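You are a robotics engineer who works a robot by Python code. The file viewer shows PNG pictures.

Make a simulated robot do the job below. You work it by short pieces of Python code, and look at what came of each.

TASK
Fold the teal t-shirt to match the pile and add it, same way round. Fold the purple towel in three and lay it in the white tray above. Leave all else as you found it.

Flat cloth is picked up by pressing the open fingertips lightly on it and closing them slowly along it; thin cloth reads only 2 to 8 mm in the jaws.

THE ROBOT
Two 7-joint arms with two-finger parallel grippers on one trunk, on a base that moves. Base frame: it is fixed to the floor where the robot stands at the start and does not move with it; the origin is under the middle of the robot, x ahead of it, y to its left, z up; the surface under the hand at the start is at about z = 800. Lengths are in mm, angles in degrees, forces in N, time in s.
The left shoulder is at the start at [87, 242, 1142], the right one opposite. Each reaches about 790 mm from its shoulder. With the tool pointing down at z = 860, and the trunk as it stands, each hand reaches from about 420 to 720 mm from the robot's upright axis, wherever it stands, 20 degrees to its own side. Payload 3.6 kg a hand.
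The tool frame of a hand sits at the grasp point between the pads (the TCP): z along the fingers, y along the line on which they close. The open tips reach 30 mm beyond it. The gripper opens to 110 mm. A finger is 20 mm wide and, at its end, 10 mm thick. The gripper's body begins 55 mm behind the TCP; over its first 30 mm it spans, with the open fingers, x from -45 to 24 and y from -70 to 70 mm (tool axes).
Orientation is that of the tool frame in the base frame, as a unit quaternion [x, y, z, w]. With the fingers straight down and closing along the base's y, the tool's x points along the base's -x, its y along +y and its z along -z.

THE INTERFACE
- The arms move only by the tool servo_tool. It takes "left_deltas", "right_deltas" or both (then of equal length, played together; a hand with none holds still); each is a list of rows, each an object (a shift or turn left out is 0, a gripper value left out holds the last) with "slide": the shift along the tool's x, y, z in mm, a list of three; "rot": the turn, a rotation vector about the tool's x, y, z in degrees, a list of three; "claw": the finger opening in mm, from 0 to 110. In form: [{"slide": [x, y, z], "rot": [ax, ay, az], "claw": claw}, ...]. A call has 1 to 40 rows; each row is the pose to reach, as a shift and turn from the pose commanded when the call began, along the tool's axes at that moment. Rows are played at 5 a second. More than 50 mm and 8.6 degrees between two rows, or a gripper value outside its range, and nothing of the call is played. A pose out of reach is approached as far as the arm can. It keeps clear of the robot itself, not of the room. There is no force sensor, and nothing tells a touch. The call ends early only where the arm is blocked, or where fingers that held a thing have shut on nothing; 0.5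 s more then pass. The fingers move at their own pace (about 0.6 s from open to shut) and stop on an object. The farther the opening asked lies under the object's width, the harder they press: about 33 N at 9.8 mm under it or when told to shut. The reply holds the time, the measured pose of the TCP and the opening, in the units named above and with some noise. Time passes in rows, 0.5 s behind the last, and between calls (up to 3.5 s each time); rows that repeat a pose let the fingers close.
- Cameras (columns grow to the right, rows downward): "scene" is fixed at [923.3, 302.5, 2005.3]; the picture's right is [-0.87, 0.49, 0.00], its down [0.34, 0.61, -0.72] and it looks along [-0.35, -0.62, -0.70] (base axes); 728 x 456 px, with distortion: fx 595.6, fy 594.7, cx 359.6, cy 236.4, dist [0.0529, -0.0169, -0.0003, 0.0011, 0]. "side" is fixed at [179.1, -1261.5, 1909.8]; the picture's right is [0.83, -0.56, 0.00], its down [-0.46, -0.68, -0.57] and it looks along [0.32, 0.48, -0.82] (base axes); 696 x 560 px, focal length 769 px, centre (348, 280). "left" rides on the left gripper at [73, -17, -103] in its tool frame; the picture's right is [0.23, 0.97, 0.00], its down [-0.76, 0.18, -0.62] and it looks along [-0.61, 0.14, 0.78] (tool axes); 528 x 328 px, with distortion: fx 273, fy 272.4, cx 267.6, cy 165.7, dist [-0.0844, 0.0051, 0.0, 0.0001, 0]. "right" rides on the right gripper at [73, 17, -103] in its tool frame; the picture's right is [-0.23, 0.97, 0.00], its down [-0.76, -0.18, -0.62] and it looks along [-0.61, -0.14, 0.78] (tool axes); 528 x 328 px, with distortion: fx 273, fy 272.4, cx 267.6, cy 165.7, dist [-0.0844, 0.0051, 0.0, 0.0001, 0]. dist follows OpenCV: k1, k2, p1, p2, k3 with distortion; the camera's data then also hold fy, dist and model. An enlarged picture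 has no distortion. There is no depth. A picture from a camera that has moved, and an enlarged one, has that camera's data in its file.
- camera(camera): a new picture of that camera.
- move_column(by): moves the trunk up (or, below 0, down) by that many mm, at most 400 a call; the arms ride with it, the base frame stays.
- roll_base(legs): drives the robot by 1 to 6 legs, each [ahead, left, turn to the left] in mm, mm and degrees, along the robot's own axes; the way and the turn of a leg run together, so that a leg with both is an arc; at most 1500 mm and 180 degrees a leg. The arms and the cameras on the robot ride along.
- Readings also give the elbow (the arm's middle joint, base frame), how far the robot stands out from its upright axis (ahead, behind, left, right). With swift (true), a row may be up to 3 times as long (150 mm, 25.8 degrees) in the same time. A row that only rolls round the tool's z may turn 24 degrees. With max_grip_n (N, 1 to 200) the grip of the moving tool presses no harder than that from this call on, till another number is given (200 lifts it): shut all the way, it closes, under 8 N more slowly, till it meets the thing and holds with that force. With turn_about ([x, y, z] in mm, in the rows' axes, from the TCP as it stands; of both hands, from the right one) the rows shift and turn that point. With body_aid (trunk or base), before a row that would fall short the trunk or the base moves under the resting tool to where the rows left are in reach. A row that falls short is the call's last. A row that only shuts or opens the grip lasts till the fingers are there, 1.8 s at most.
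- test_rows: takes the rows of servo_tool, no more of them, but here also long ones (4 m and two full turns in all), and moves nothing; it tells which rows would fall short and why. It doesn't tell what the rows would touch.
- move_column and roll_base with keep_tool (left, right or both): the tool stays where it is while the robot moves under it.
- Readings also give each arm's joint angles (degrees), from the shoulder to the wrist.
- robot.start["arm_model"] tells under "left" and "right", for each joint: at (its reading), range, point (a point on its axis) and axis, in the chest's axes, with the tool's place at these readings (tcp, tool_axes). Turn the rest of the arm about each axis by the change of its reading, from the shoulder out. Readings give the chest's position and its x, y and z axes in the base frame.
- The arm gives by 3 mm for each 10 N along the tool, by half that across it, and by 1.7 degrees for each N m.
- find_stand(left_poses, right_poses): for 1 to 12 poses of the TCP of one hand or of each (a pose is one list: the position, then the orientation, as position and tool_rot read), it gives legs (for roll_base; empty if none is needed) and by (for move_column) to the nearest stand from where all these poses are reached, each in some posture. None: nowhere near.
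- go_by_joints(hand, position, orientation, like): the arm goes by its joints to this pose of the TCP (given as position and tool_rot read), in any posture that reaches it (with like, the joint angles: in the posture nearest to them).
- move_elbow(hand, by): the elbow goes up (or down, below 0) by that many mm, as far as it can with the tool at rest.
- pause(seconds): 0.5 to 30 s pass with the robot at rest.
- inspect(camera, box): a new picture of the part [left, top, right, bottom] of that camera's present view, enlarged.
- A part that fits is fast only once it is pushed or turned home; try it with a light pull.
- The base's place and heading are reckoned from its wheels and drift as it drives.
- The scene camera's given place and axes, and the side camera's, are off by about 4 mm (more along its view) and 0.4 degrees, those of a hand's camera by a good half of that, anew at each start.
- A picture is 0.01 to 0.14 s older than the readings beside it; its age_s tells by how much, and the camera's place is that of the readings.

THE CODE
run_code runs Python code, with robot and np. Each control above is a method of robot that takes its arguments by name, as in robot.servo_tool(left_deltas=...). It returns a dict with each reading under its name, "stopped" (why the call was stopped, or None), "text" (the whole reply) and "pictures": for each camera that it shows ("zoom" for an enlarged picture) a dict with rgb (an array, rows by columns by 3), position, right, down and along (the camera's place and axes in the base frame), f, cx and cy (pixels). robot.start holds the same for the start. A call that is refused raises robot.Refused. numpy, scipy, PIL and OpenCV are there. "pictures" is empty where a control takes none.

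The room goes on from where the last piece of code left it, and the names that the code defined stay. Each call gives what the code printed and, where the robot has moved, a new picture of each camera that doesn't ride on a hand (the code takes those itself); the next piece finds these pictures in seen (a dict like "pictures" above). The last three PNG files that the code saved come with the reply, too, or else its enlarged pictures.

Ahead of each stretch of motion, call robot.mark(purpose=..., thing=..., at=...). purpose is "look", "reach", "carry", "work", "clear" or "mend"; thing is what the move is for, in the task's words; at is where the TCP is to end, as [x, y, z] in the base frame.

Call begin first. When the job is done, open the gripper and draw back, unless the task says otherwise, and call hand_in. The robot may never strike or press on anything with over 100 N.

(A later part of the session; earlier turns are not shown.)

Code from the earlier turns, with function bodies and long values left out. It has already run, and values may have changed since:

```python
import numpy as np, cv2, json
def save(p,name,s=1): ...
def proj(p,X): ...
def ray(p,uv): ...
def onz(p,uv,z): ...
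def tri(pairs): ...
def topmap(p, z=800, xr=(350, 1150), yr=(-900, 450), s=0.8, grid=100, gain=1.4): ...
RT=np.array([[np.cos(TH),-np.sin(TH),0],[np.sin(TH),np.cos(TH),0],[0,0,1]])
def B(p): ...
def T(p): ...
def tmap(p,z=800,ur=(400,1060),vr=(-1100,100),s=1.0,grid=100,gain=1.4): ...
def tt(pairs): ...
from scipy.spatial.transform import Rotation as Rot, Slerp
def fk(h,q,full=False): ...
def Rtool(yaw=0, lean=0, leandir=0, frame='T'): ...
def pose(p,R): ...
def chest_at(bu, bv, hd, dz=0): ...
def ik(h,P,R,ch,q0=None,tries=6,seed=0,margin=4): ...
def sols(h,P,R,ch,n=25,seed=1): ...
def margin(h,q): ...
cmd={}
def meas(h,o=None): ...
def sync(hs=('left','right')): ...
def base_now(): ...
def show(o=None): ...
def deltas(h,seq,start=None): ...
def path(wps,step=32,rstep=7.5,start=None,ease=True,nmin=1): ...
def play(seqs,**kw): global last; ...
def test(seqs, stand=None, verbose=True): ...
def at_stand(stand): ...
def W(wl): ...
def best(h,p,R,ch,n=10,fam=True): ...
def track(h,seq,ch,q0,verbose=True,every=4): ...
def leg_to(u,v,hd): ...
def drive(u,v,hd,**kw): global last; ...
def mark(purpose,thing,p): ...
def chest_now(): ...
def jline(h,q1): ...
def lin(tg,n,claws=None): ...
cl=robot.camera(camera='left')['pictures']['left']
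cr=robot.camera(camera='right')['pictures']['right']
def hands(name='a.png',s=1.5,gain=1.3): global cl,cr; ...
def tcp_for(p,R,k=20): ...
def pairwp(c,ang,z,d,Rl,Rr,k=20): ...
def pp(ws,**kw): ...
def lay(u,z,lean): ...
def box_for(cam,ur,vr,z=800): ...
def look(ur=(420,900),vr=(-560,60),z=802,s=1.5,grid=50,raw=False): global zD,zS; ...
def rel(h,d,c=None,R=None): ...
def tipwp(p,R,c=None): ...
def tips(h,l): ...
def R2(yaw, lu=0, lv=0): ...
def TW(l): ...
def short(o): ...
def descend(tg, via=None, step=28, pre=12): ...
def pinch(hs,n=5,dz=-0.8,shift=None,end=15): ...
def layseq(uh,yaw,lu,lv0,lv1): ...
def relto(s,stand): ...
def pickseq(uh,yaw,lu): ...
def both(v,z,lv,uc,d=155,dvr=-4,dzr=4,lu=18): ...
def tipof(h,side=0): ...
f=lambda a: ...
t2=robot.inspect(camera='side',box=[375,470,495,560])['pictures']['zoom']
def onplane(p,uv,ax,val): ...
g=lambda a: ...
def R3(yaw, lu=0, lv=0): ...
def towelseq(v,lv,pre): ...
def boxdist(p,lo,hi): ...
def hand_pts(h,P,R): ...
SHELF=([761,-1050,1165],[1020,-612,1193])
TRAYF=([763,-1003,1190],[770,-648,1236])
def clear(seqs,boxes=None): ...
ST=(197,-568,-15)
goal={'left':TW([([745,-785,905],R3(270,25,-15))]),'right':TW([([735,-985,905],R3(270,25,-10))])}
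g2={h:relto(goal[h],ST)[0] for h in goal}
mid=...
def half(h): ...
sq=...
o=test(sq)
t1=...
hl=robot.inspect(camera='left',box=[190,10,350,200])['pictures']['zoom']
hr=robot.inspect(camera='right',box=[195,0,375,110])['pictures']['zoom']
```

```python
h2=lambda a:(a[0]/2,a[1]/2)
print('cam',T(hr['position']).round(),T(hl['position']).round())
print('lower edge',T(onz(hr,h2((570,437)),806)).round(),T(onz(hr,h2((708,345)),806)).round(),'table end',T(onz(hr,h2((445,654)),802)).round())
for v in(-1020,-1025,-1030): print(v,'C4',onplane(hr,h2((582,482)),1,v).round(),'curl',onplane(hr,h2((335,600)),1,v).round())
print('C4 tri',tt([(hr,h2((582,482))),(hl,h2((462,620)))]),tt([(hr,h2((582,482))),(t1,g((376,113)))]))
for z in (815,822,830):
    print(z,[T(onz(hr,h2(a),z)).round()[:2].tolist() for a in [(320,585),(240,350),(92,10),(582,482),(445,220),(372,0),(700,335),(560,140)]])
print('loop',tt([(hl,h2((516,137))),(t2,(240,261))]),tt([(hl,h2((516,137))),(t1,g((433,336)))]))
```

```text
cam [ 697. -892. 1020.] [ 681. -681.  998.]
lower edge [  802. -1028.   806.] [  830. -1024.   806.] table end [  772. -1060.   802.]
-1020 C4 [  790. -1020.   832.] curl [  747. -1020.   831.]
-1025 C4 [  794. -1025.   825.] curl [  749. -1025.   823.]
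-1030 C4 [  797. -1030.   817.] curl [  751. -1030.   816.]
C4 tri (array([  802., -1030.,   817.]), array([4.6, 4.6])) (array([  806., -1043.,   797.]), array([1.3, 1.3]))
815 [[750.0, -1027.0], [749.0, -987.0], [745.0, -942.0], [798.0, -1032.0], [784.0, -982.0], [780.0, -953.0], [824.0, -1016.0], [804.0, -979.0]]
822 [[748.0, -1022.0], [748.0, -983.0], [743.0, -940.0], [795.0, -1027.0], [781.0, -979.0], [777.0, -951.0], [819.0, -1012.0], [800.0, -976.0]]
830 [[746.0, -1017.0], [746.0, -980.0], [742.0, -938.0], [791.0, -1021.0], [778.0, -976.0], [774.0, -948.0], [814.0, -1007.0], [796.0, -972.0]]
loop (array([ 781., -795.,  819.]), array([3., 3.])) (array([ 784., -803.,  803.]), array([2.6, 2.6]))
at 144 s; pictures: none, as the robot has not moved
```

```python
RL=R3(270,0,-15); RR=R3(270,0,-10)
sq=path({'left':[tipwp([752,-805,865],R3(270,14,-15),34),tipwp([756,-812,835],R3(270,4,-15),34),tipwp([757,-812,814],RL,34),tipwp([763,-812,811],RL,34),tipwp([769,-812,810],RL,34)],
         'right':[tipwp([756,-1003,868],R3(270,14,-10),66),tipwp([763,-1008,842],R3(270,3,-10),66),tipwp([763,-1008,813],RR,66),tipwp([742,-1008,812],RR,66),tipwp([704,-1008,812],RR,66)]},step=14)
clear(sq); o=test(sq); print(len(sq['left']))
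if 'short' not in o['text']:
    play(sq); show(); hands('c.png')
    save(np.hstack([tmap(cl,z=803,ur=(650,860),vr=(-900,-730),s=2.5,grid=50),tmap(cr,z=806,ur=(650,860),vr=(-1080,-900),s=2.5,grid=50)]),'a.png')
```

```text
clear shelf {'left': 51, 'right': 41}
 clear trayfront {'left': 73, 'right': 65}
 clear pile {'left': 14, 'right': 93}
 clear wall {'left': 168, 'right': 175}
every row is in reach
15
t 147.6 stopped None base [ 199.6 -566.1  -15.4] chest [46.2, -637.7, 1147.4]
  left [ 768.2 -803.4  839.3] meas-cmd [-0.8  0.8  0.3] rot err 0.3 gap 34.0 q [84, -13, -76, 30, -130, 85, 121] elb [ 593. -526. 1063.]
  right [  704.3 -1002.8   841.6] meas-cmd [ 0.3 -0.   0.1] rot err 0.4 gap 66.2 q [93, 36, -99, 72, -130, 94, -95] elb [  434. -1045.  1104.]
at 148 s; pictures: scene, side, c.png, a.png
```

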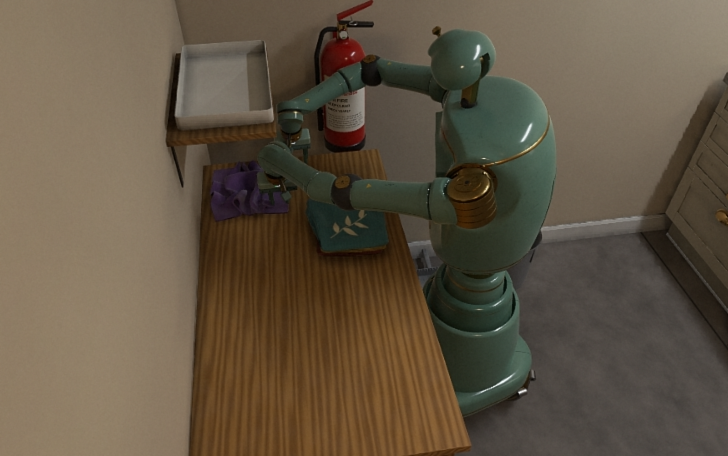

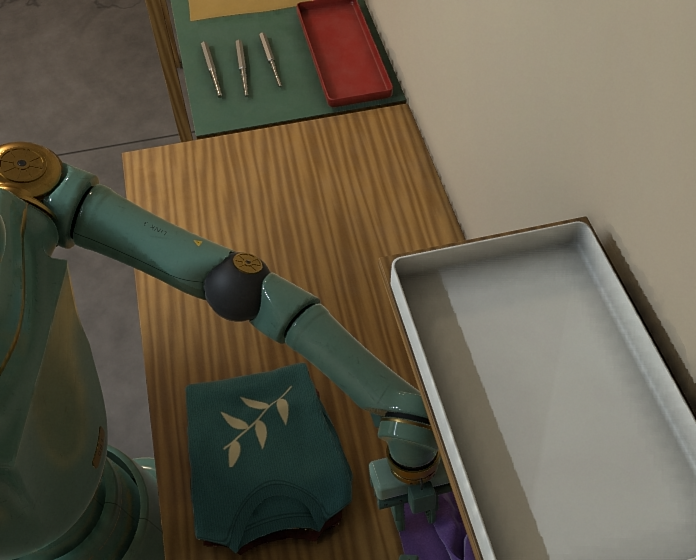

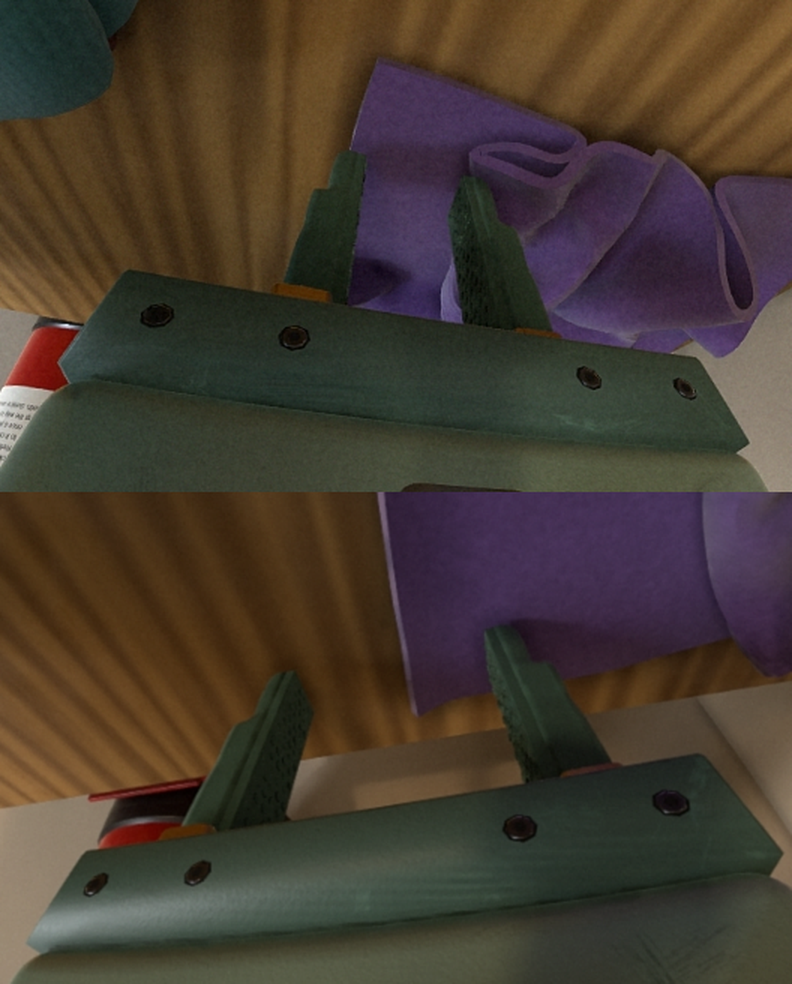

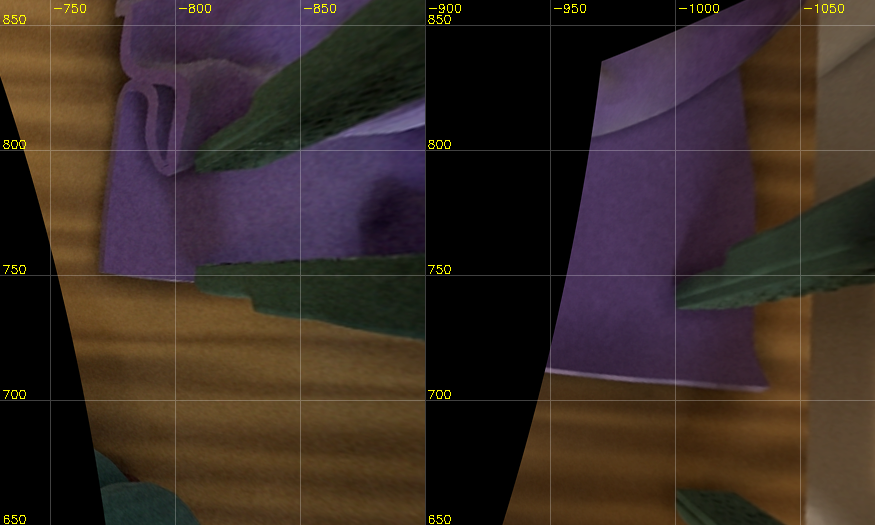

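```python
hl=robot.inspect(camera='left',box=[215,60,415,200])['pictures']['zoom']; save(np.clip(hl['rgb']*2,0,255).astype(np.uint8),'a.png',2)
t1=robot.inspect(camera='scene',box=[235,170,305,222])['pictures']['zoom']; save(np.clip(t1['rgb']*2.2,0,255).astype(np.uint8),'b.png',1.3)
t2=robot.inspect(camera='side',box=[365,480,475,560])['pictures']['zoom']; save(np.clip(t2['rgb']*2,0,255).astype(np.uint8),'c.png',1.0)
```

```text
at 148 s; pictures: a.png, b.png, c.png
```

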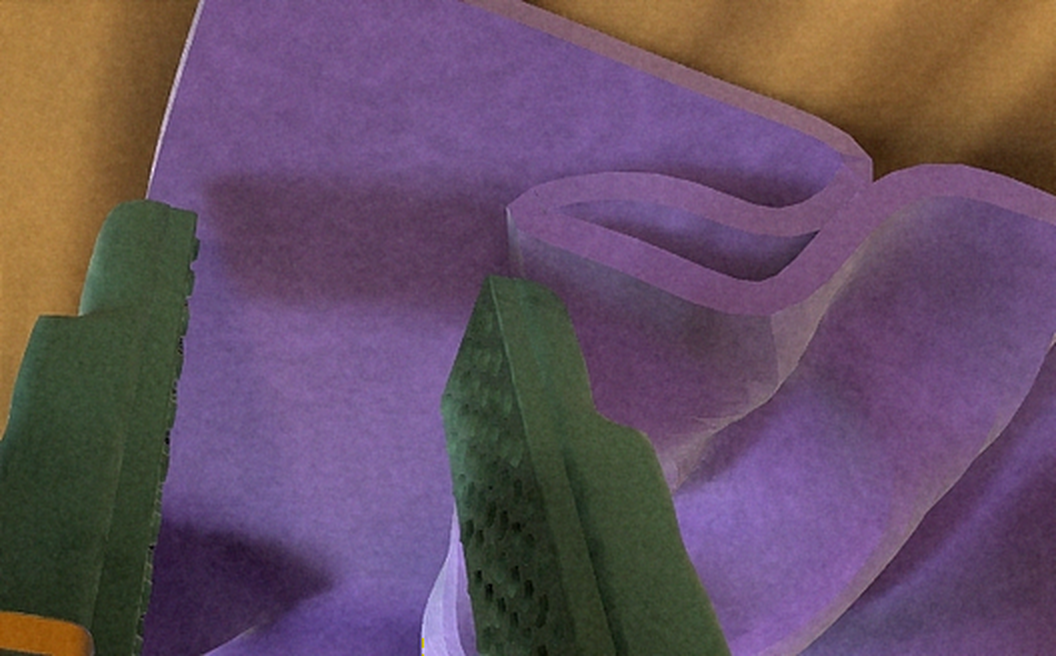

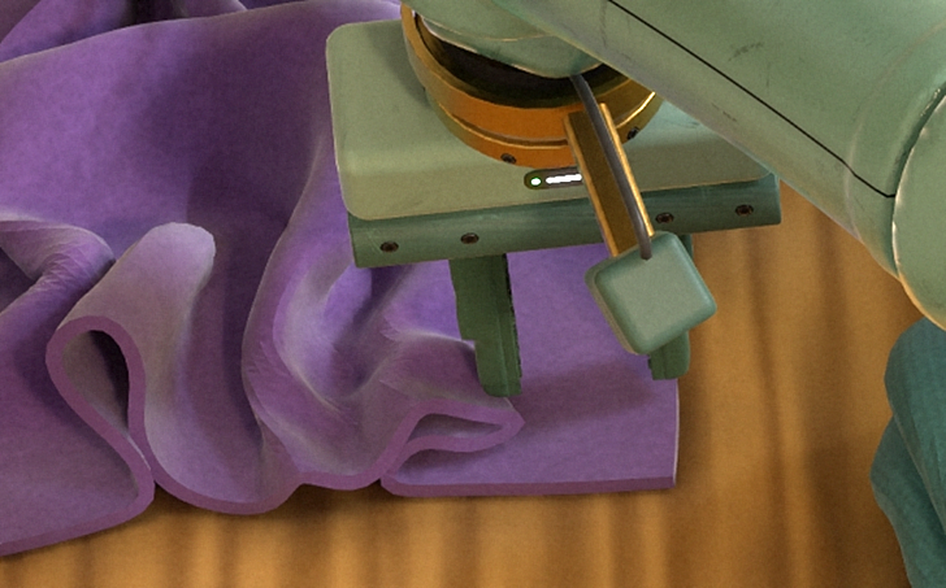

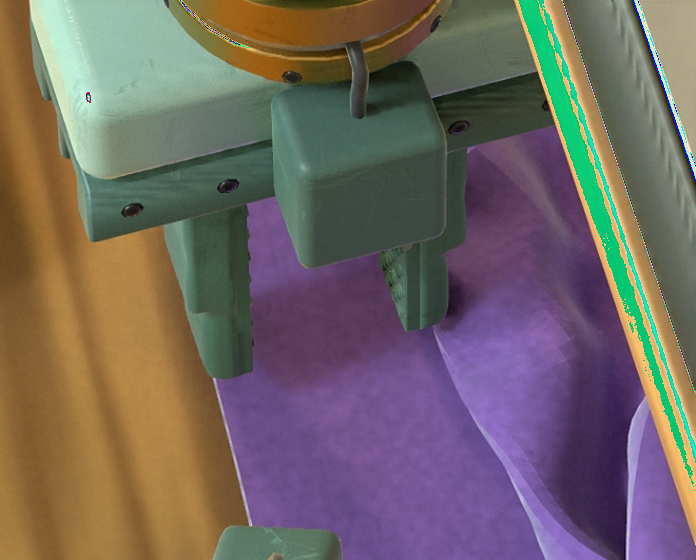

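```python
mark('reach','purple towel',[753,-804,830])
RL=R3(270,6,-15)
sq={'left':tips('left',[([768,-812,820],R3(270,1,-15),None),([764,-812,828],R3(270,3,-15),None),([754,-812,827],R3(270,5,-15),30),([750,-812,817],RL,None),([751,-812,808],RL,None),([755,-812,805],RL,None),([756,-812,801],RL,None),([756,-812,799],RL,None)]),
    'right':tips('right',[([710,-1009,814],RR,58),([720,-1011,816],RR,48),([730,-1012,816],RR,40),([735,-1013,815],RR,36),([735,-1013,812],RR,None),([735,-1013,808],RR,None),([735,-1013,805],RR,None),([735,-1013,804],RR,None)])}
clear(sq); o=test(sq)
if 'short' not in o['text']:
    play(sq); show(); hands('c.png')
    t1=robot.inspect(camera='scene',box=[235,150,320,222])['pictures']['zoom']; save(np.clip(t1['rgb']*2.2,0,255).astype(np.uint8),'b.png',1.3)
```

```text
clear shelf {'left': 65, 'right': 76}
 clear trayfront {'left': 90, 'right': 101}
 clear pile {'left': -5, 'right': 96}
 clear wall {'left': 170, 'right': 202}
every row is in reach
t 149.5 stopped None base [ 199.6 -566.1  -15.4] chest [46.0, -637.5, 1147.5]
  left [ 752.8 -804.3  828.4] meas-cmd [-0.2 -0.1  0.6] rot err 0.2 gap 30.0 q [81, -8, -79, 47, -137, 82, 134] elb [ 604. -498. 1045.]
  right [  734.9 -1007.4   835. ] meas-cmd [-0.1  0.4  1.5] rot err 0.3 gap 36.2 q [92, 29, -99, 58, -127, 93, -101] elb [  457. -1017.  1097.]
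at 149 s; pictures: scene, side, c.png, b.png
```

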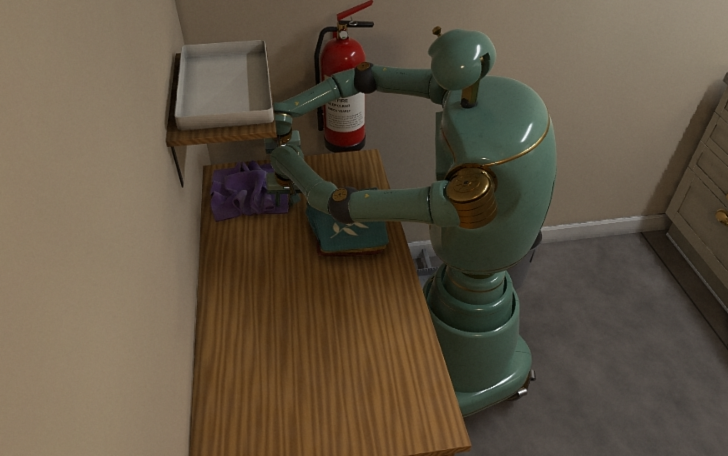

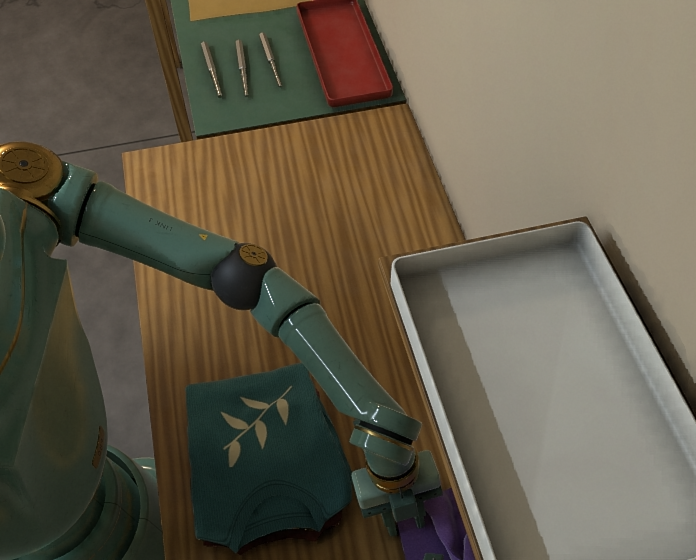

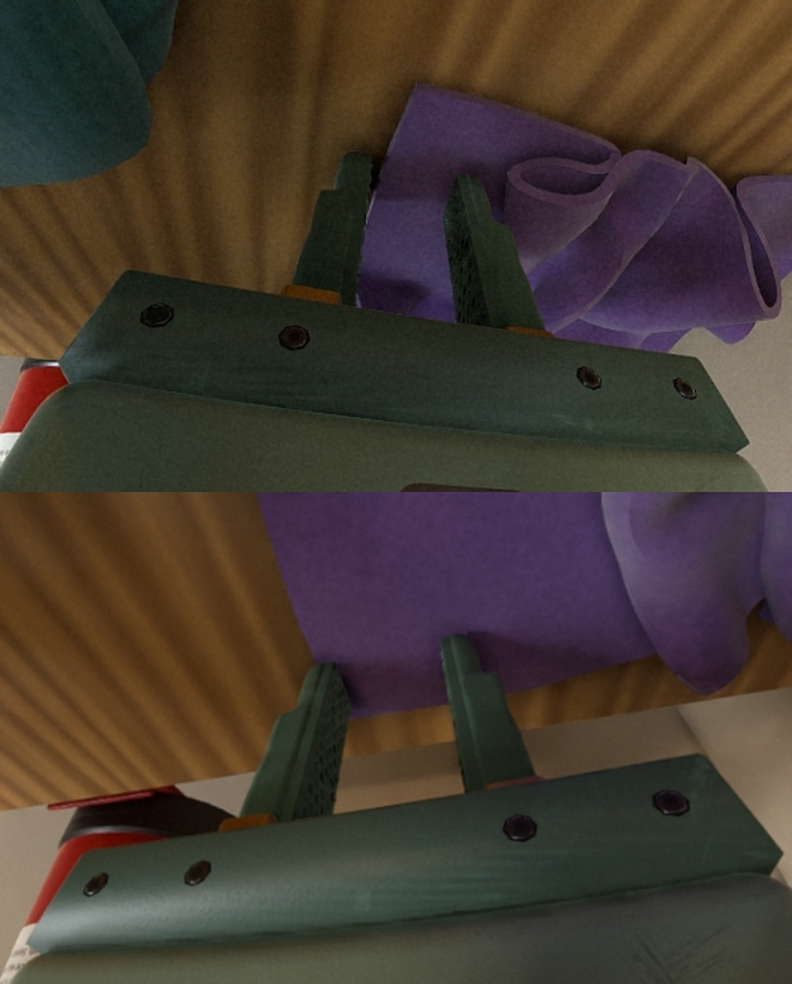

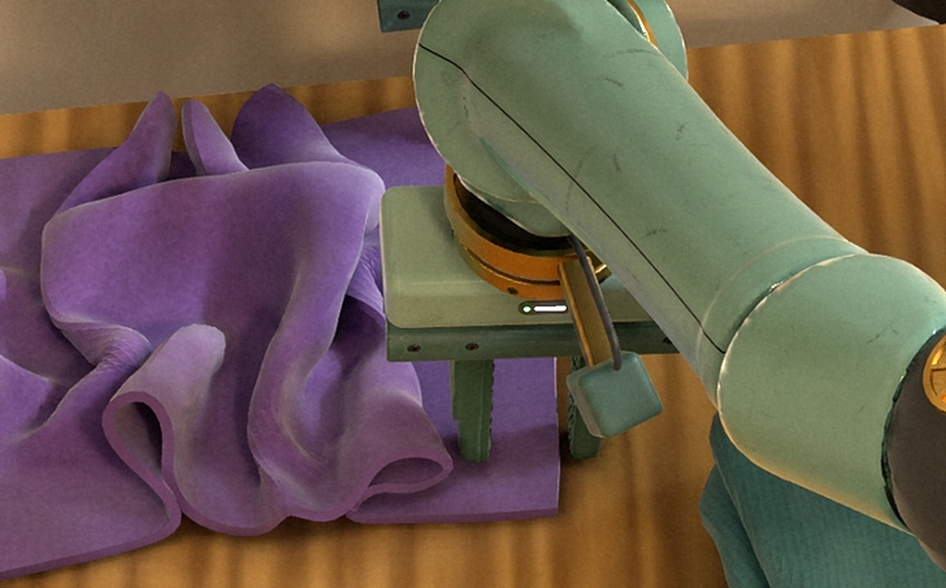

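```python
sq={'left':tips('left',[([759,-812,798],RL,None),([760,-812,795],RL,None)]),'right':tips('right',[([735,-1013,803],RR,None),([735,-1013,802],RR,None)])}
play(sq); show()
```

```text
t 150.3 stopped None base [ 199.5 -566.1  -15.4] chest [45.0, -636.8, 1147.5]
  left [ 754.1 -803.8  828.2] meas-cmd [-2.9  0.5  4.4] rot err 0.5 gap 30.5 q [81, -8, -79, 45, -136, 82, 133] elb [ 603. -500. 1045.]
  right [  734.7 -1007.4   834.1] meas-cmd [-0.3  0.4  2.6] rot err 0.2 gap 36.2 q [92, 29, -99, 58, -127, 92, -101] elb [  458. -1016.  1096.]
at 150 s; pictures: scene, side
```

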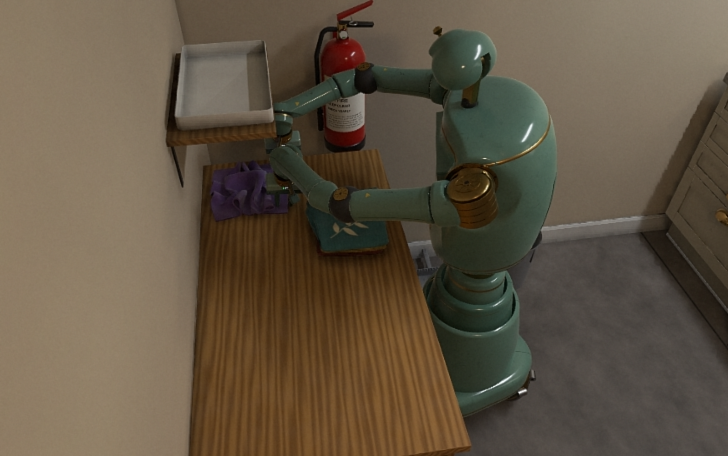

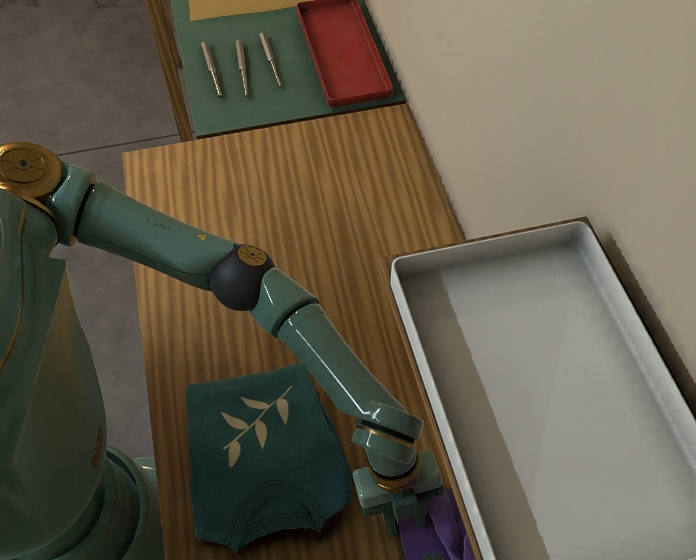

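```python
RL=R3(270,4,-15)
cl_=[26,22,18,14,0,0,0]; cr_=[31,26,21,16,0,0,0]
sq={'left':tips('left',[([758,-812,796-.15*min(i,4)],RL,c) for i,c in enumerate(cl_)]),'right':tips('right',[([735,-1013,802-.2*min(i,4)],RR,c) for i,c in enumerate(cr_)])}
play(sq); show(); hands('c.png')
t1=robot.inspect(camera='scene',box=[235,150,320,222])['pictures']['zoom']; save(np.clip(t1['rgb']*2.2,0,255).astype(np.uint8),'b.png',1.3)
```

```text
t 157.5 stopped None base [ 199.7 -566.1  -15.4] chest [45.5, -637.1, 1147.4]
  left [ 756.  -803.5  828.7] meas-cmd [0.  0.7 4.4] rot err 0.5 gap 3.8 q [81, -9, -79, 43, -135, 83, 131] elb [ 601. -503. 1047.]
  right [  734.8 -1007.2   834.1] meas-cmd [-0.2  0.6  3.4] rot err 0.6 gap 7.0 q [92, 29, -99, 58, -127, 92, -100] elb [  456. -1017.  1096.]
at 158 s; pictures: scene, side, c.png, b.png
```

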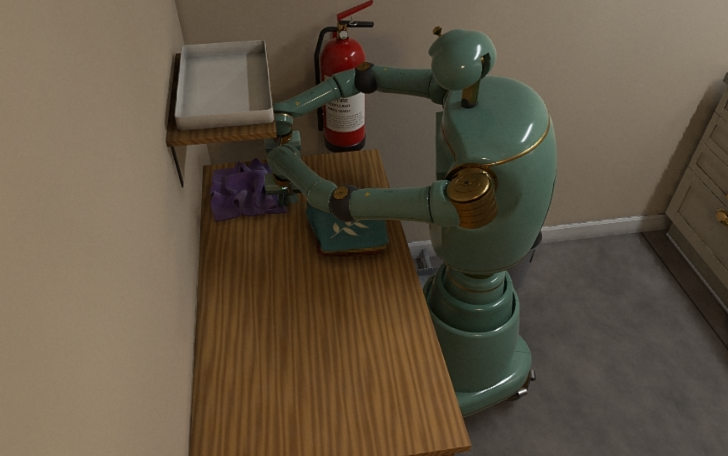

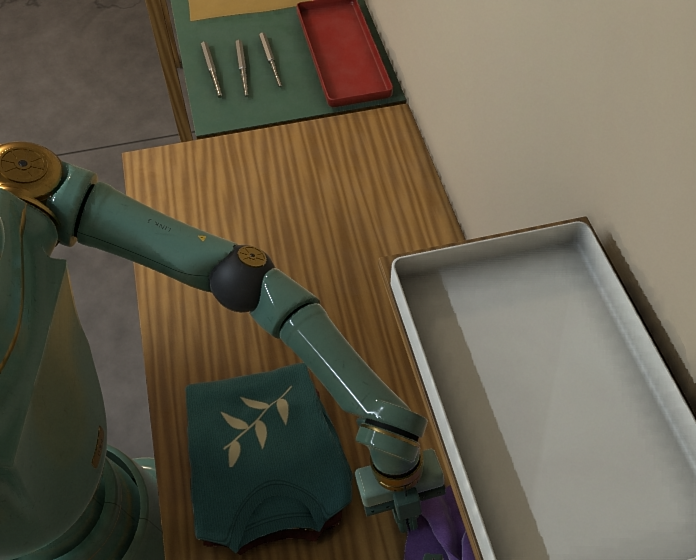

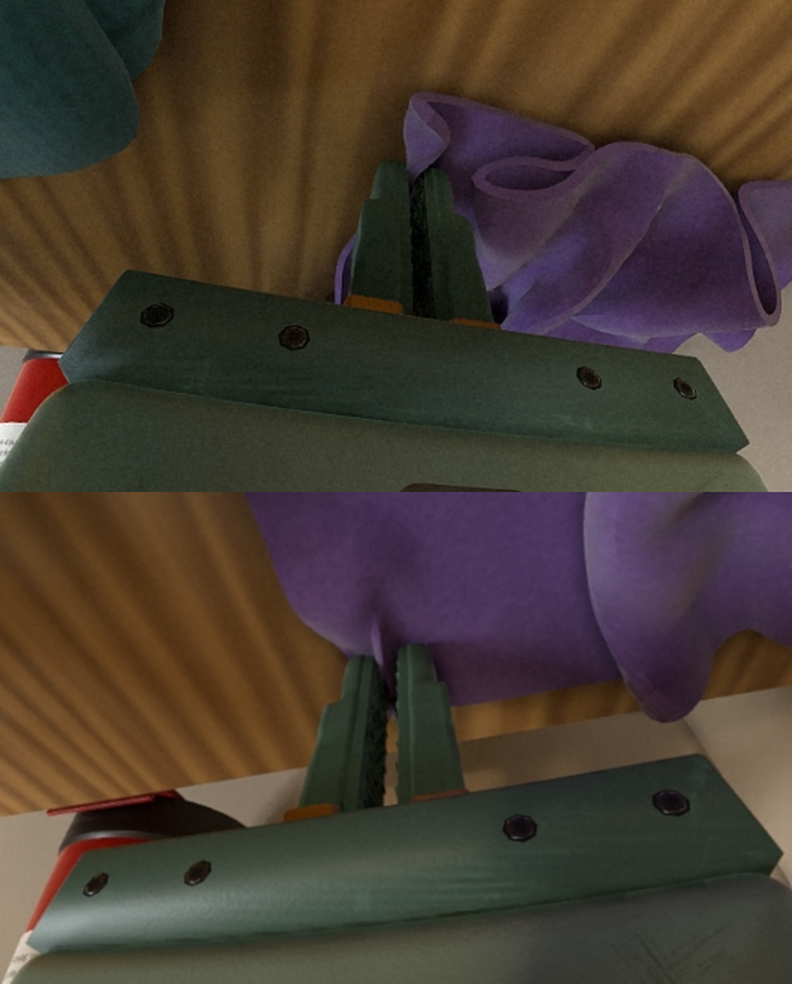

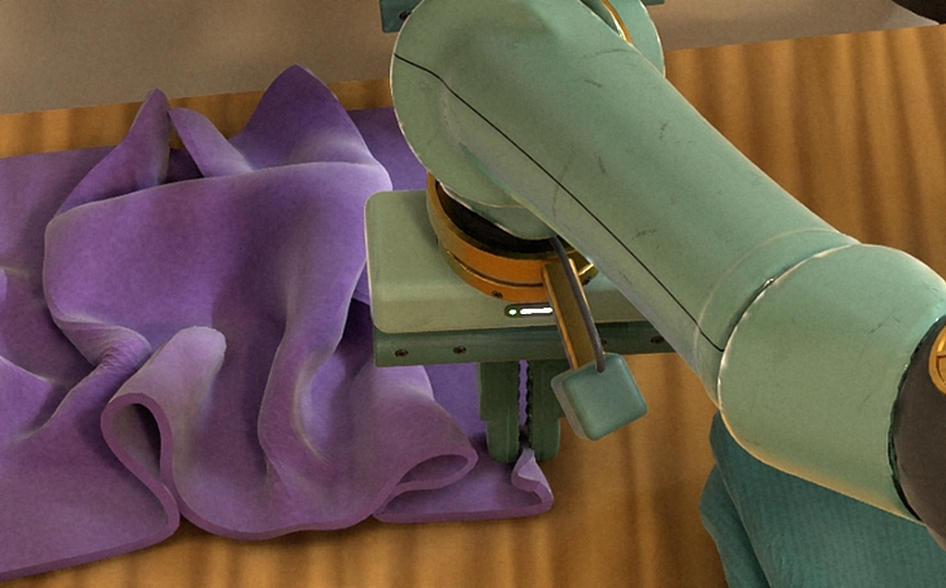

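```python
def clear(seqs,boxes=None,lim=8):
    boxes=boxes or {'shelf':SHELF,'trayfront':TRAYF,'pile':([474,-797,800],[705,-533,860]),'wall':([1013,-2000,0],[1100,500,2500])}
    r={n:{h:round(min(boxdist(p,lo,hi)-r for P,R,_ in s for p,r in hand_pts(h,P,R))) for h,s in seqs.items()} for n,(lo,hi) in boxes.items()}
    print(' clear',r); return min(min(v.values()) for v in r.values())
def tw(u,v,z,lu,d=200,dz=-18,du=0):
    return tipwp([u,v,z],R3(270,lu,-15)),tipwp([u+du,v-d,z+dz],R3(270,lu,-10))
mark('carry','purple towel',[680,-835,1360])
ws=[tw(757,-813,835,8,201,2,-22),tw(742,-825,905,24,202,-8,-14),tw(720,-838,1040,38,204,-18,-6)]
sq=pp(ws,step=24); m=clear({h:s[1:] for h,s in sq.items()}); o=test(sq)
if 'short' not in o['text'] and m>=5:
    play(sq); show(); hands('c.png')
```

```text
clear {'shelf': {'left': 33, 'right': 49}, 'trayfront': {'left': 50, 'right': 69}, 'pile': {'left': 22, 'right': 113}, 'wall': {'left': 188, 'right': 209}}
every row is in reach
t 160.6 stopped None base [ 199.7 -566.1  -15.4] chest [46.2, -638.2, 1147.4]
  left [ 701.3 -829.3 1062.8] meas-cmd [-0.8  0.9 -0. ] rot err 0.2 gap 3.5 q [108, -6, -87, 81, -155, 103, 155] elb [ 622. -493. 1185.]
  right [  695.3 -1036.3  1045.2] meas-cmd [-0.5  0.5 -0.1] rot err 0.3 gap 4.0 q [104, 61, -86, 106, -139, 83, -77] elb [  317. -1118.  1157.]
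at 161 s; pictures: scene, side, c.png
```

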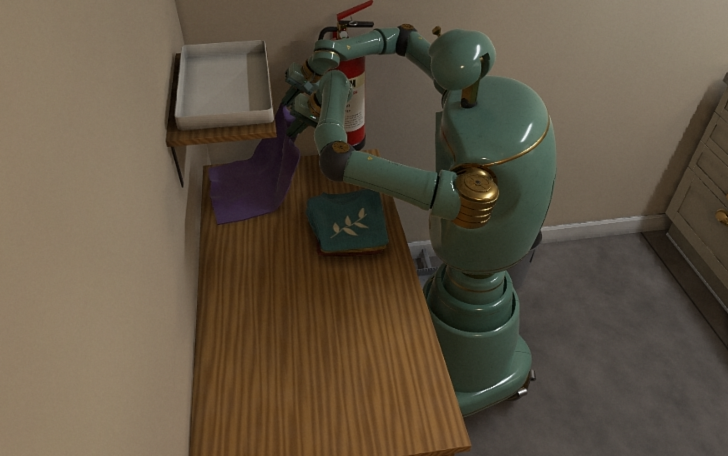

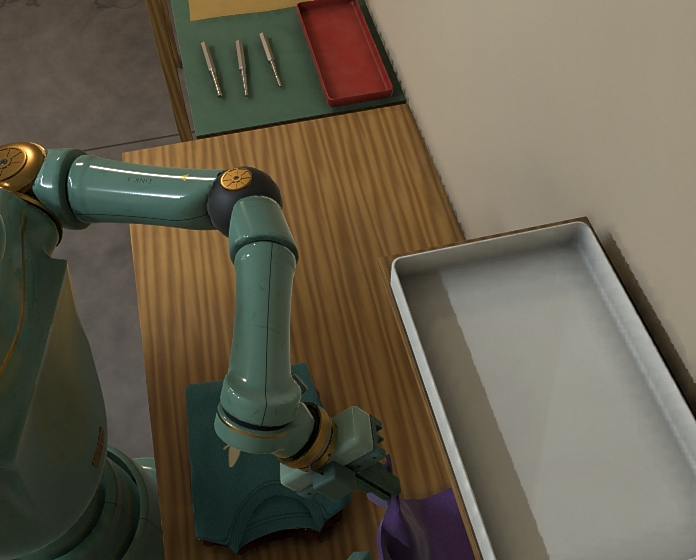

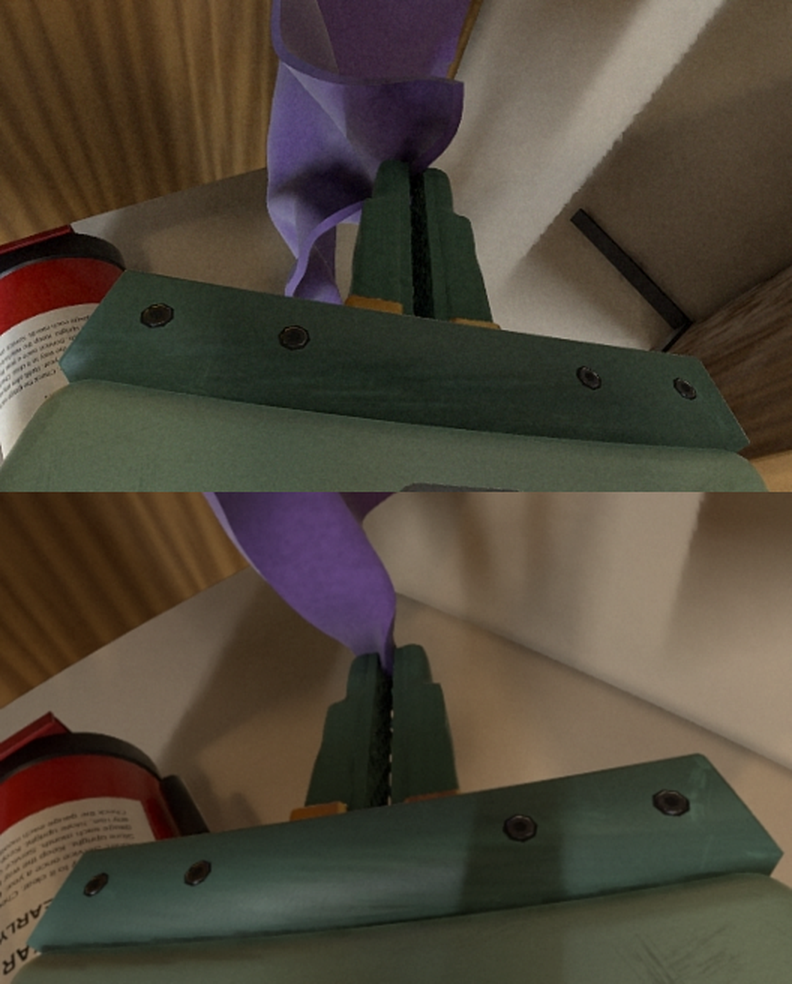

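```python
ws=[tw(712,-838,1160,42,204,-12,0),tw(700,-835,1280,42,206,-12,0),tw(650,-800,1345,38,215,-12,0)]
sq=pp(ws,step=24); m=clear(sq); o=test(sq)
if 'short' not in o['text'] and m>=15:
    play(sq); show(); hands('c.png')
    t1=robot.inspect(camera='scene',box=[230,0,440,270])['pictures']['zoom']; save(np.clip(t1['rgb']*1.8,0,255).astype(np.uint8),'b.png',1.5)
```

```text
clear {'shelf': {'left': 30, 'right': 38}, 'trayfront': {'left': 34, 'right': 41}, 'pile': {'left': 185, 'right': 274}, 'wall': {'left': 279, 'right': 287}}
every row is in reach
t 164.9 stopped None base [ 199.7 -566.1  -15.4] chest [46.0, -638.0, 1148.0]
  left [ 631.5 -791.8 1367.6] meas-cmd [-0.7  0.5 -0.2] rot err 0.3 gap 3.5 q [148, -11, -77, 53, -131, 122, 125] elb [ 513. -491. 1369.]
  right [  631.2 -1010.   1356.2] meas-cmd [-0.6 -0.2 -0.1] rot err 0.1 gap 4.0 q [146, 47, -86, 82, -130, 123, -110] elb [  319. -1066.  1312.]
at 167 s; pictures: scene, side, c.png, b.png
```

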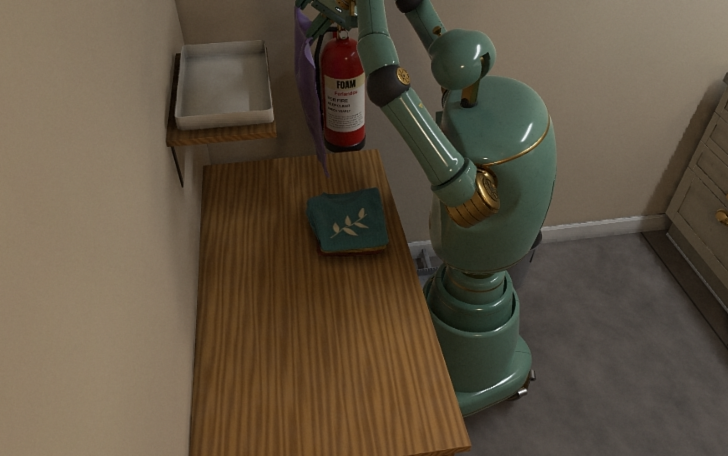

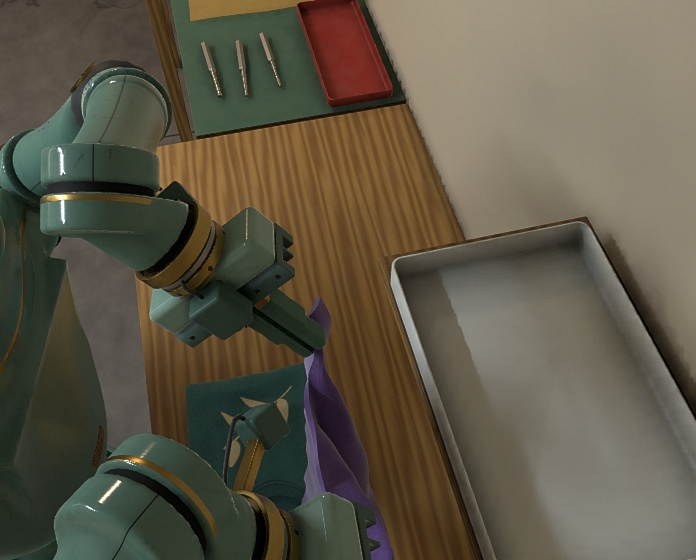

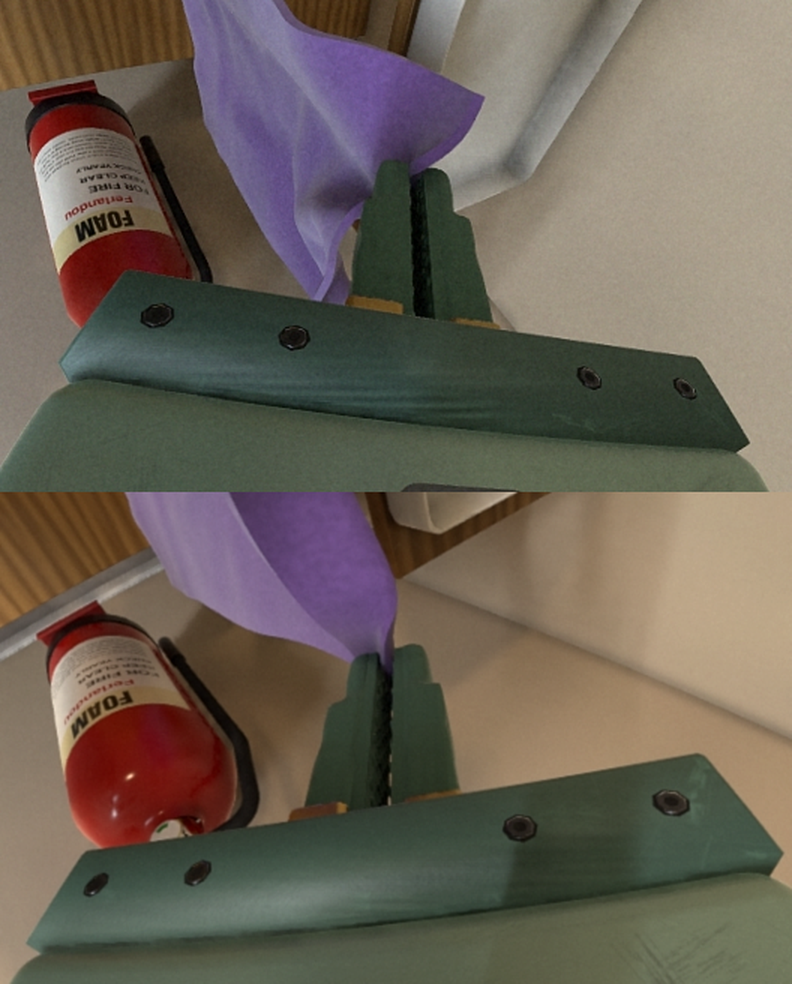

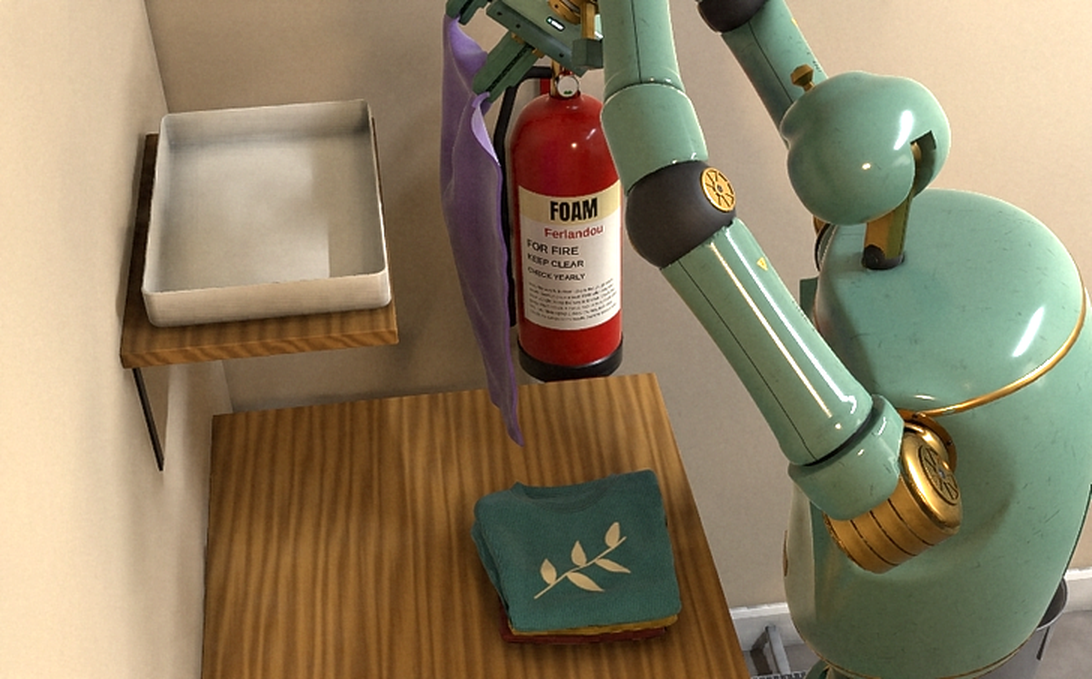

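```python
print('low corner',onplane(t1,g((521,445)),1,-755).round(),onplane(t1,g((521,445)),1,-790).round(),onplane(t1,g((500,405)),1,-1010).round())
mark('carry','purple towel',[460,-135,1260])
drive(142,-250,0); hands('c.png')
zD=robot.inspect(camera='side',box=[100,0,420,420])['pictures']['zoom']; save(np.clip(zD['rgb']*1.5,0,255).astype(np.uint8),'a.png',1.3)
zS=robot.inspect(camera='scene',box=[220,60,480,330])['pictures']['zoom']; save(np.clip(zS['rgb']*1.8,0,255).astype(np.uint8),'b.png',1.5)
```

```text
low corner [ 636. -755.  923.] [ 633. -790.  895.] [  638. -1010.   791.]
leg [-99.8 306.5  15.4]
t 169.5 stopped None base [ 1.395e+02 -2.519e+02  2.000e-01] chest [106.1, -308.3, 1148.1]
  left [ 616.8 -355.7 1368.5] meas-cmd [0. 0. 0.] rot err 0.0 gap 3.2 q [148, -11, -77, 54, -131, 122, 125] elb [ 425.  -99. 1369.]
  right [ 674.3 -566.2 1357.2] meas-cmd [0. 0. 0.] rot err 0.0 gap 4.0 q [146, 47, -86, 82, -130, 123, -110] elb [ 390. -705. 1312.]
at 172 s; pictures: scene, side, c.png, a.png, b.png
```

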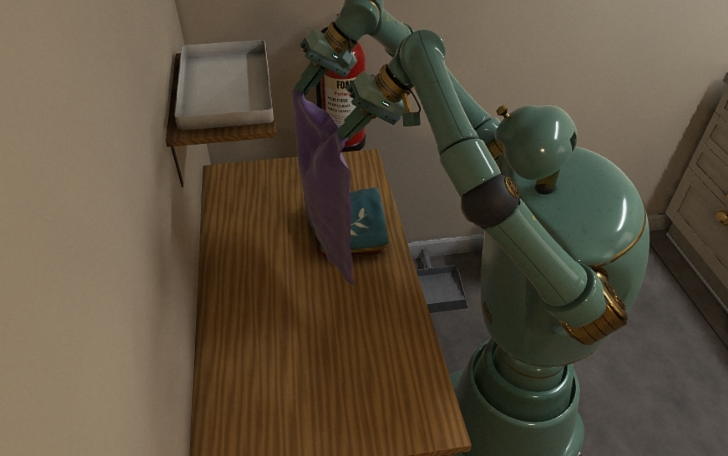

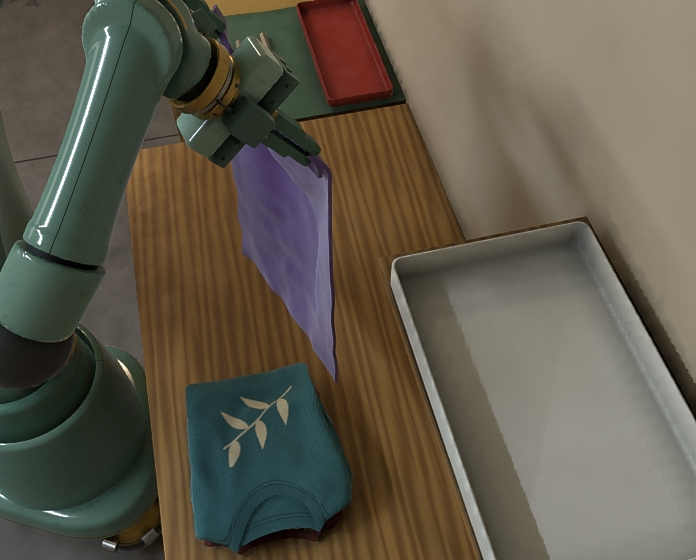

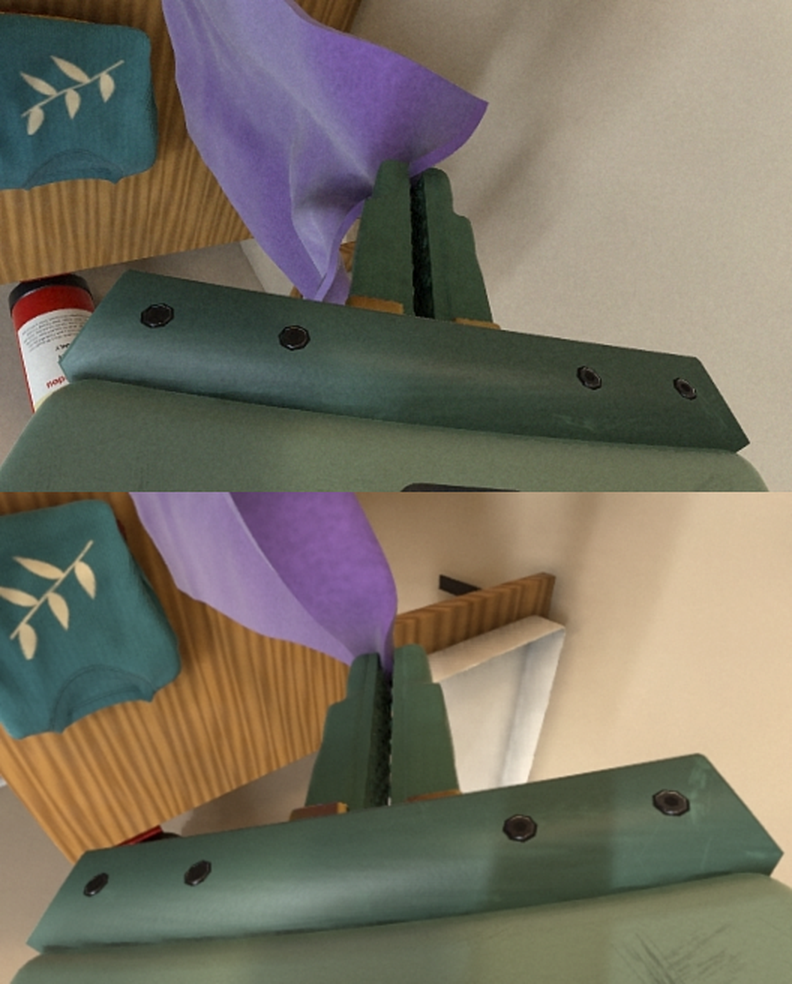

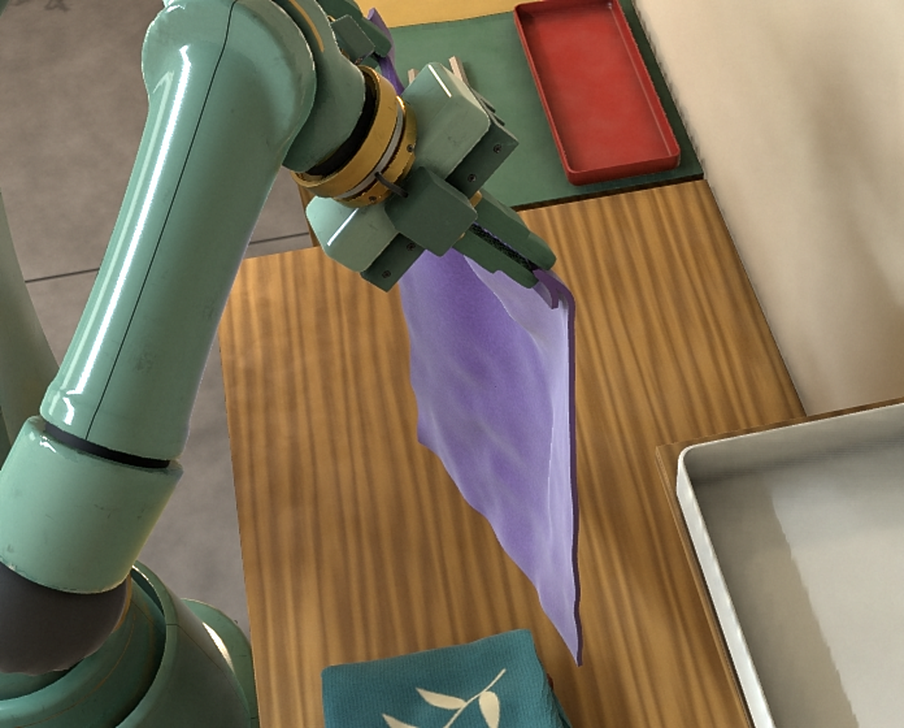

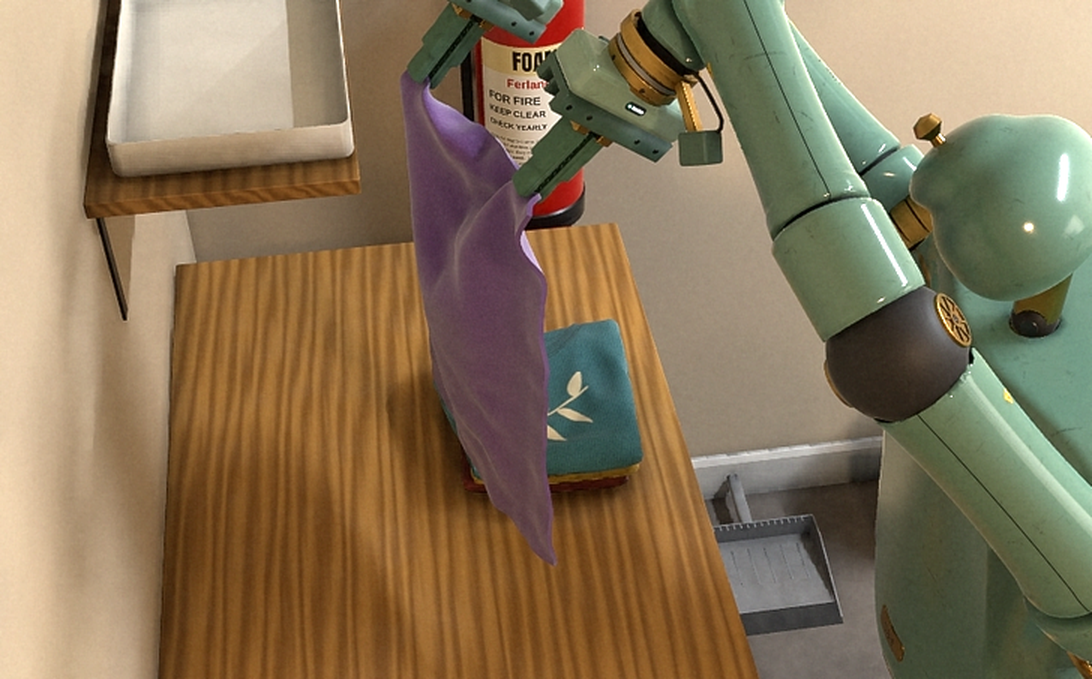

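```python
A,r=tt([(zS,g((553,564))),(zD,f((419,441)))]); print('low left',A,r)
C,r=tt([(zS,g((540,194))),(zD,f((375,10)))]); print('top left',C,r,'long side',np.linalg.norm(A-C))
print('top right',tt([(zS,g((404,75))),(zD,f((570,295)))]))
for dz in(-15,0,15):
    Bq=T(onz(zD,f((580,664)),A[2]+dz)); print(Bq.round(),np.linalg.norm(Bq-A).round(),(proj(zS,B(Bq))*1.5).round())
print('tips',T(tipof('left')).round(),T(tipof('right')).round())
```

```text
low left [ 618. -350.  907.] [2.5 2.5]
top left [ 636. -326. 1355.] [4.9 4.9] long side 449.00334074481003
top right (array([ 715., -579., 1317.]), array([1.4, 1.4]))
[ 709. -607.  892.] 273.0 [435. 408.]
[ 708. -614.  907.] 279.0 [435. 393.]
[ 706. -622.  922.] 286.0 [435. 378.]
tips [ 636. -358. 1346.] [ 693. -567. 1334.]
at 172 s; pictures: none, as the robot has not moved
```

```python
def tw(u,z,lu,vl=-140,d=232,dz=-28,du=0): return tipwp([u,vl,z],R3(270,lu,-15)),tipwp([u+du,vl-d,z+dz],R3(270,lu,-10))
ws=[tw(580,1340,30,-230,226,-24,20),tw(470,1262,14)]
lay=[tw(520,1222,14),tw(600,1150,14),tw(700,1055,18),tw(800,960,25),tw(880,885,35)]
sq=pp(ws,step=26); test(pp(ws+lay,step=26)); o=test(sq)
if 'short' not in o['text']:
    play(sq); show(); hands('c.png')
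    zD=robot.inspect(camera='side',box=[20,0,340,420])['pictures']['zoom']; save(np.clip(zD['rgb']*1.5,0,255).astype(np.uint8),'a.png',1.3)
    zS=robot.inspect(camera='scene',box=[300,130,560,400])['pictures']['zoom']; save(np.clip(zS['rgb']*1.8,0,255).astype(np.uint8),'b.png',1.5)
```

```text
every row is in reach
every row is in reach
t 175.4 stopped None base [ 1.356e+02 -2.538e+02  1.000e-01] chest [106.3, -310.7, 1147.9]
  left [ 463.8 -135.  1290. ] meas-cmd [ 0.8 -2.8 -0.1] rot err 0.2 gap 3.2 q [134, 36, -58, 112, -105, 135, 130] elb [ 438.  151. 1304.]
  right [ 463.2 -369.1 1262.1] meas-cmd [ 0.3 -2.4 -0.6] rot err 0.5 gap 4.0 q [148, 27, -78, 111, -112, 148, -59] elb [ 420. -615. 1361.]
at 178 s; pictures: scene, side, c.png, a.png, b.png
```

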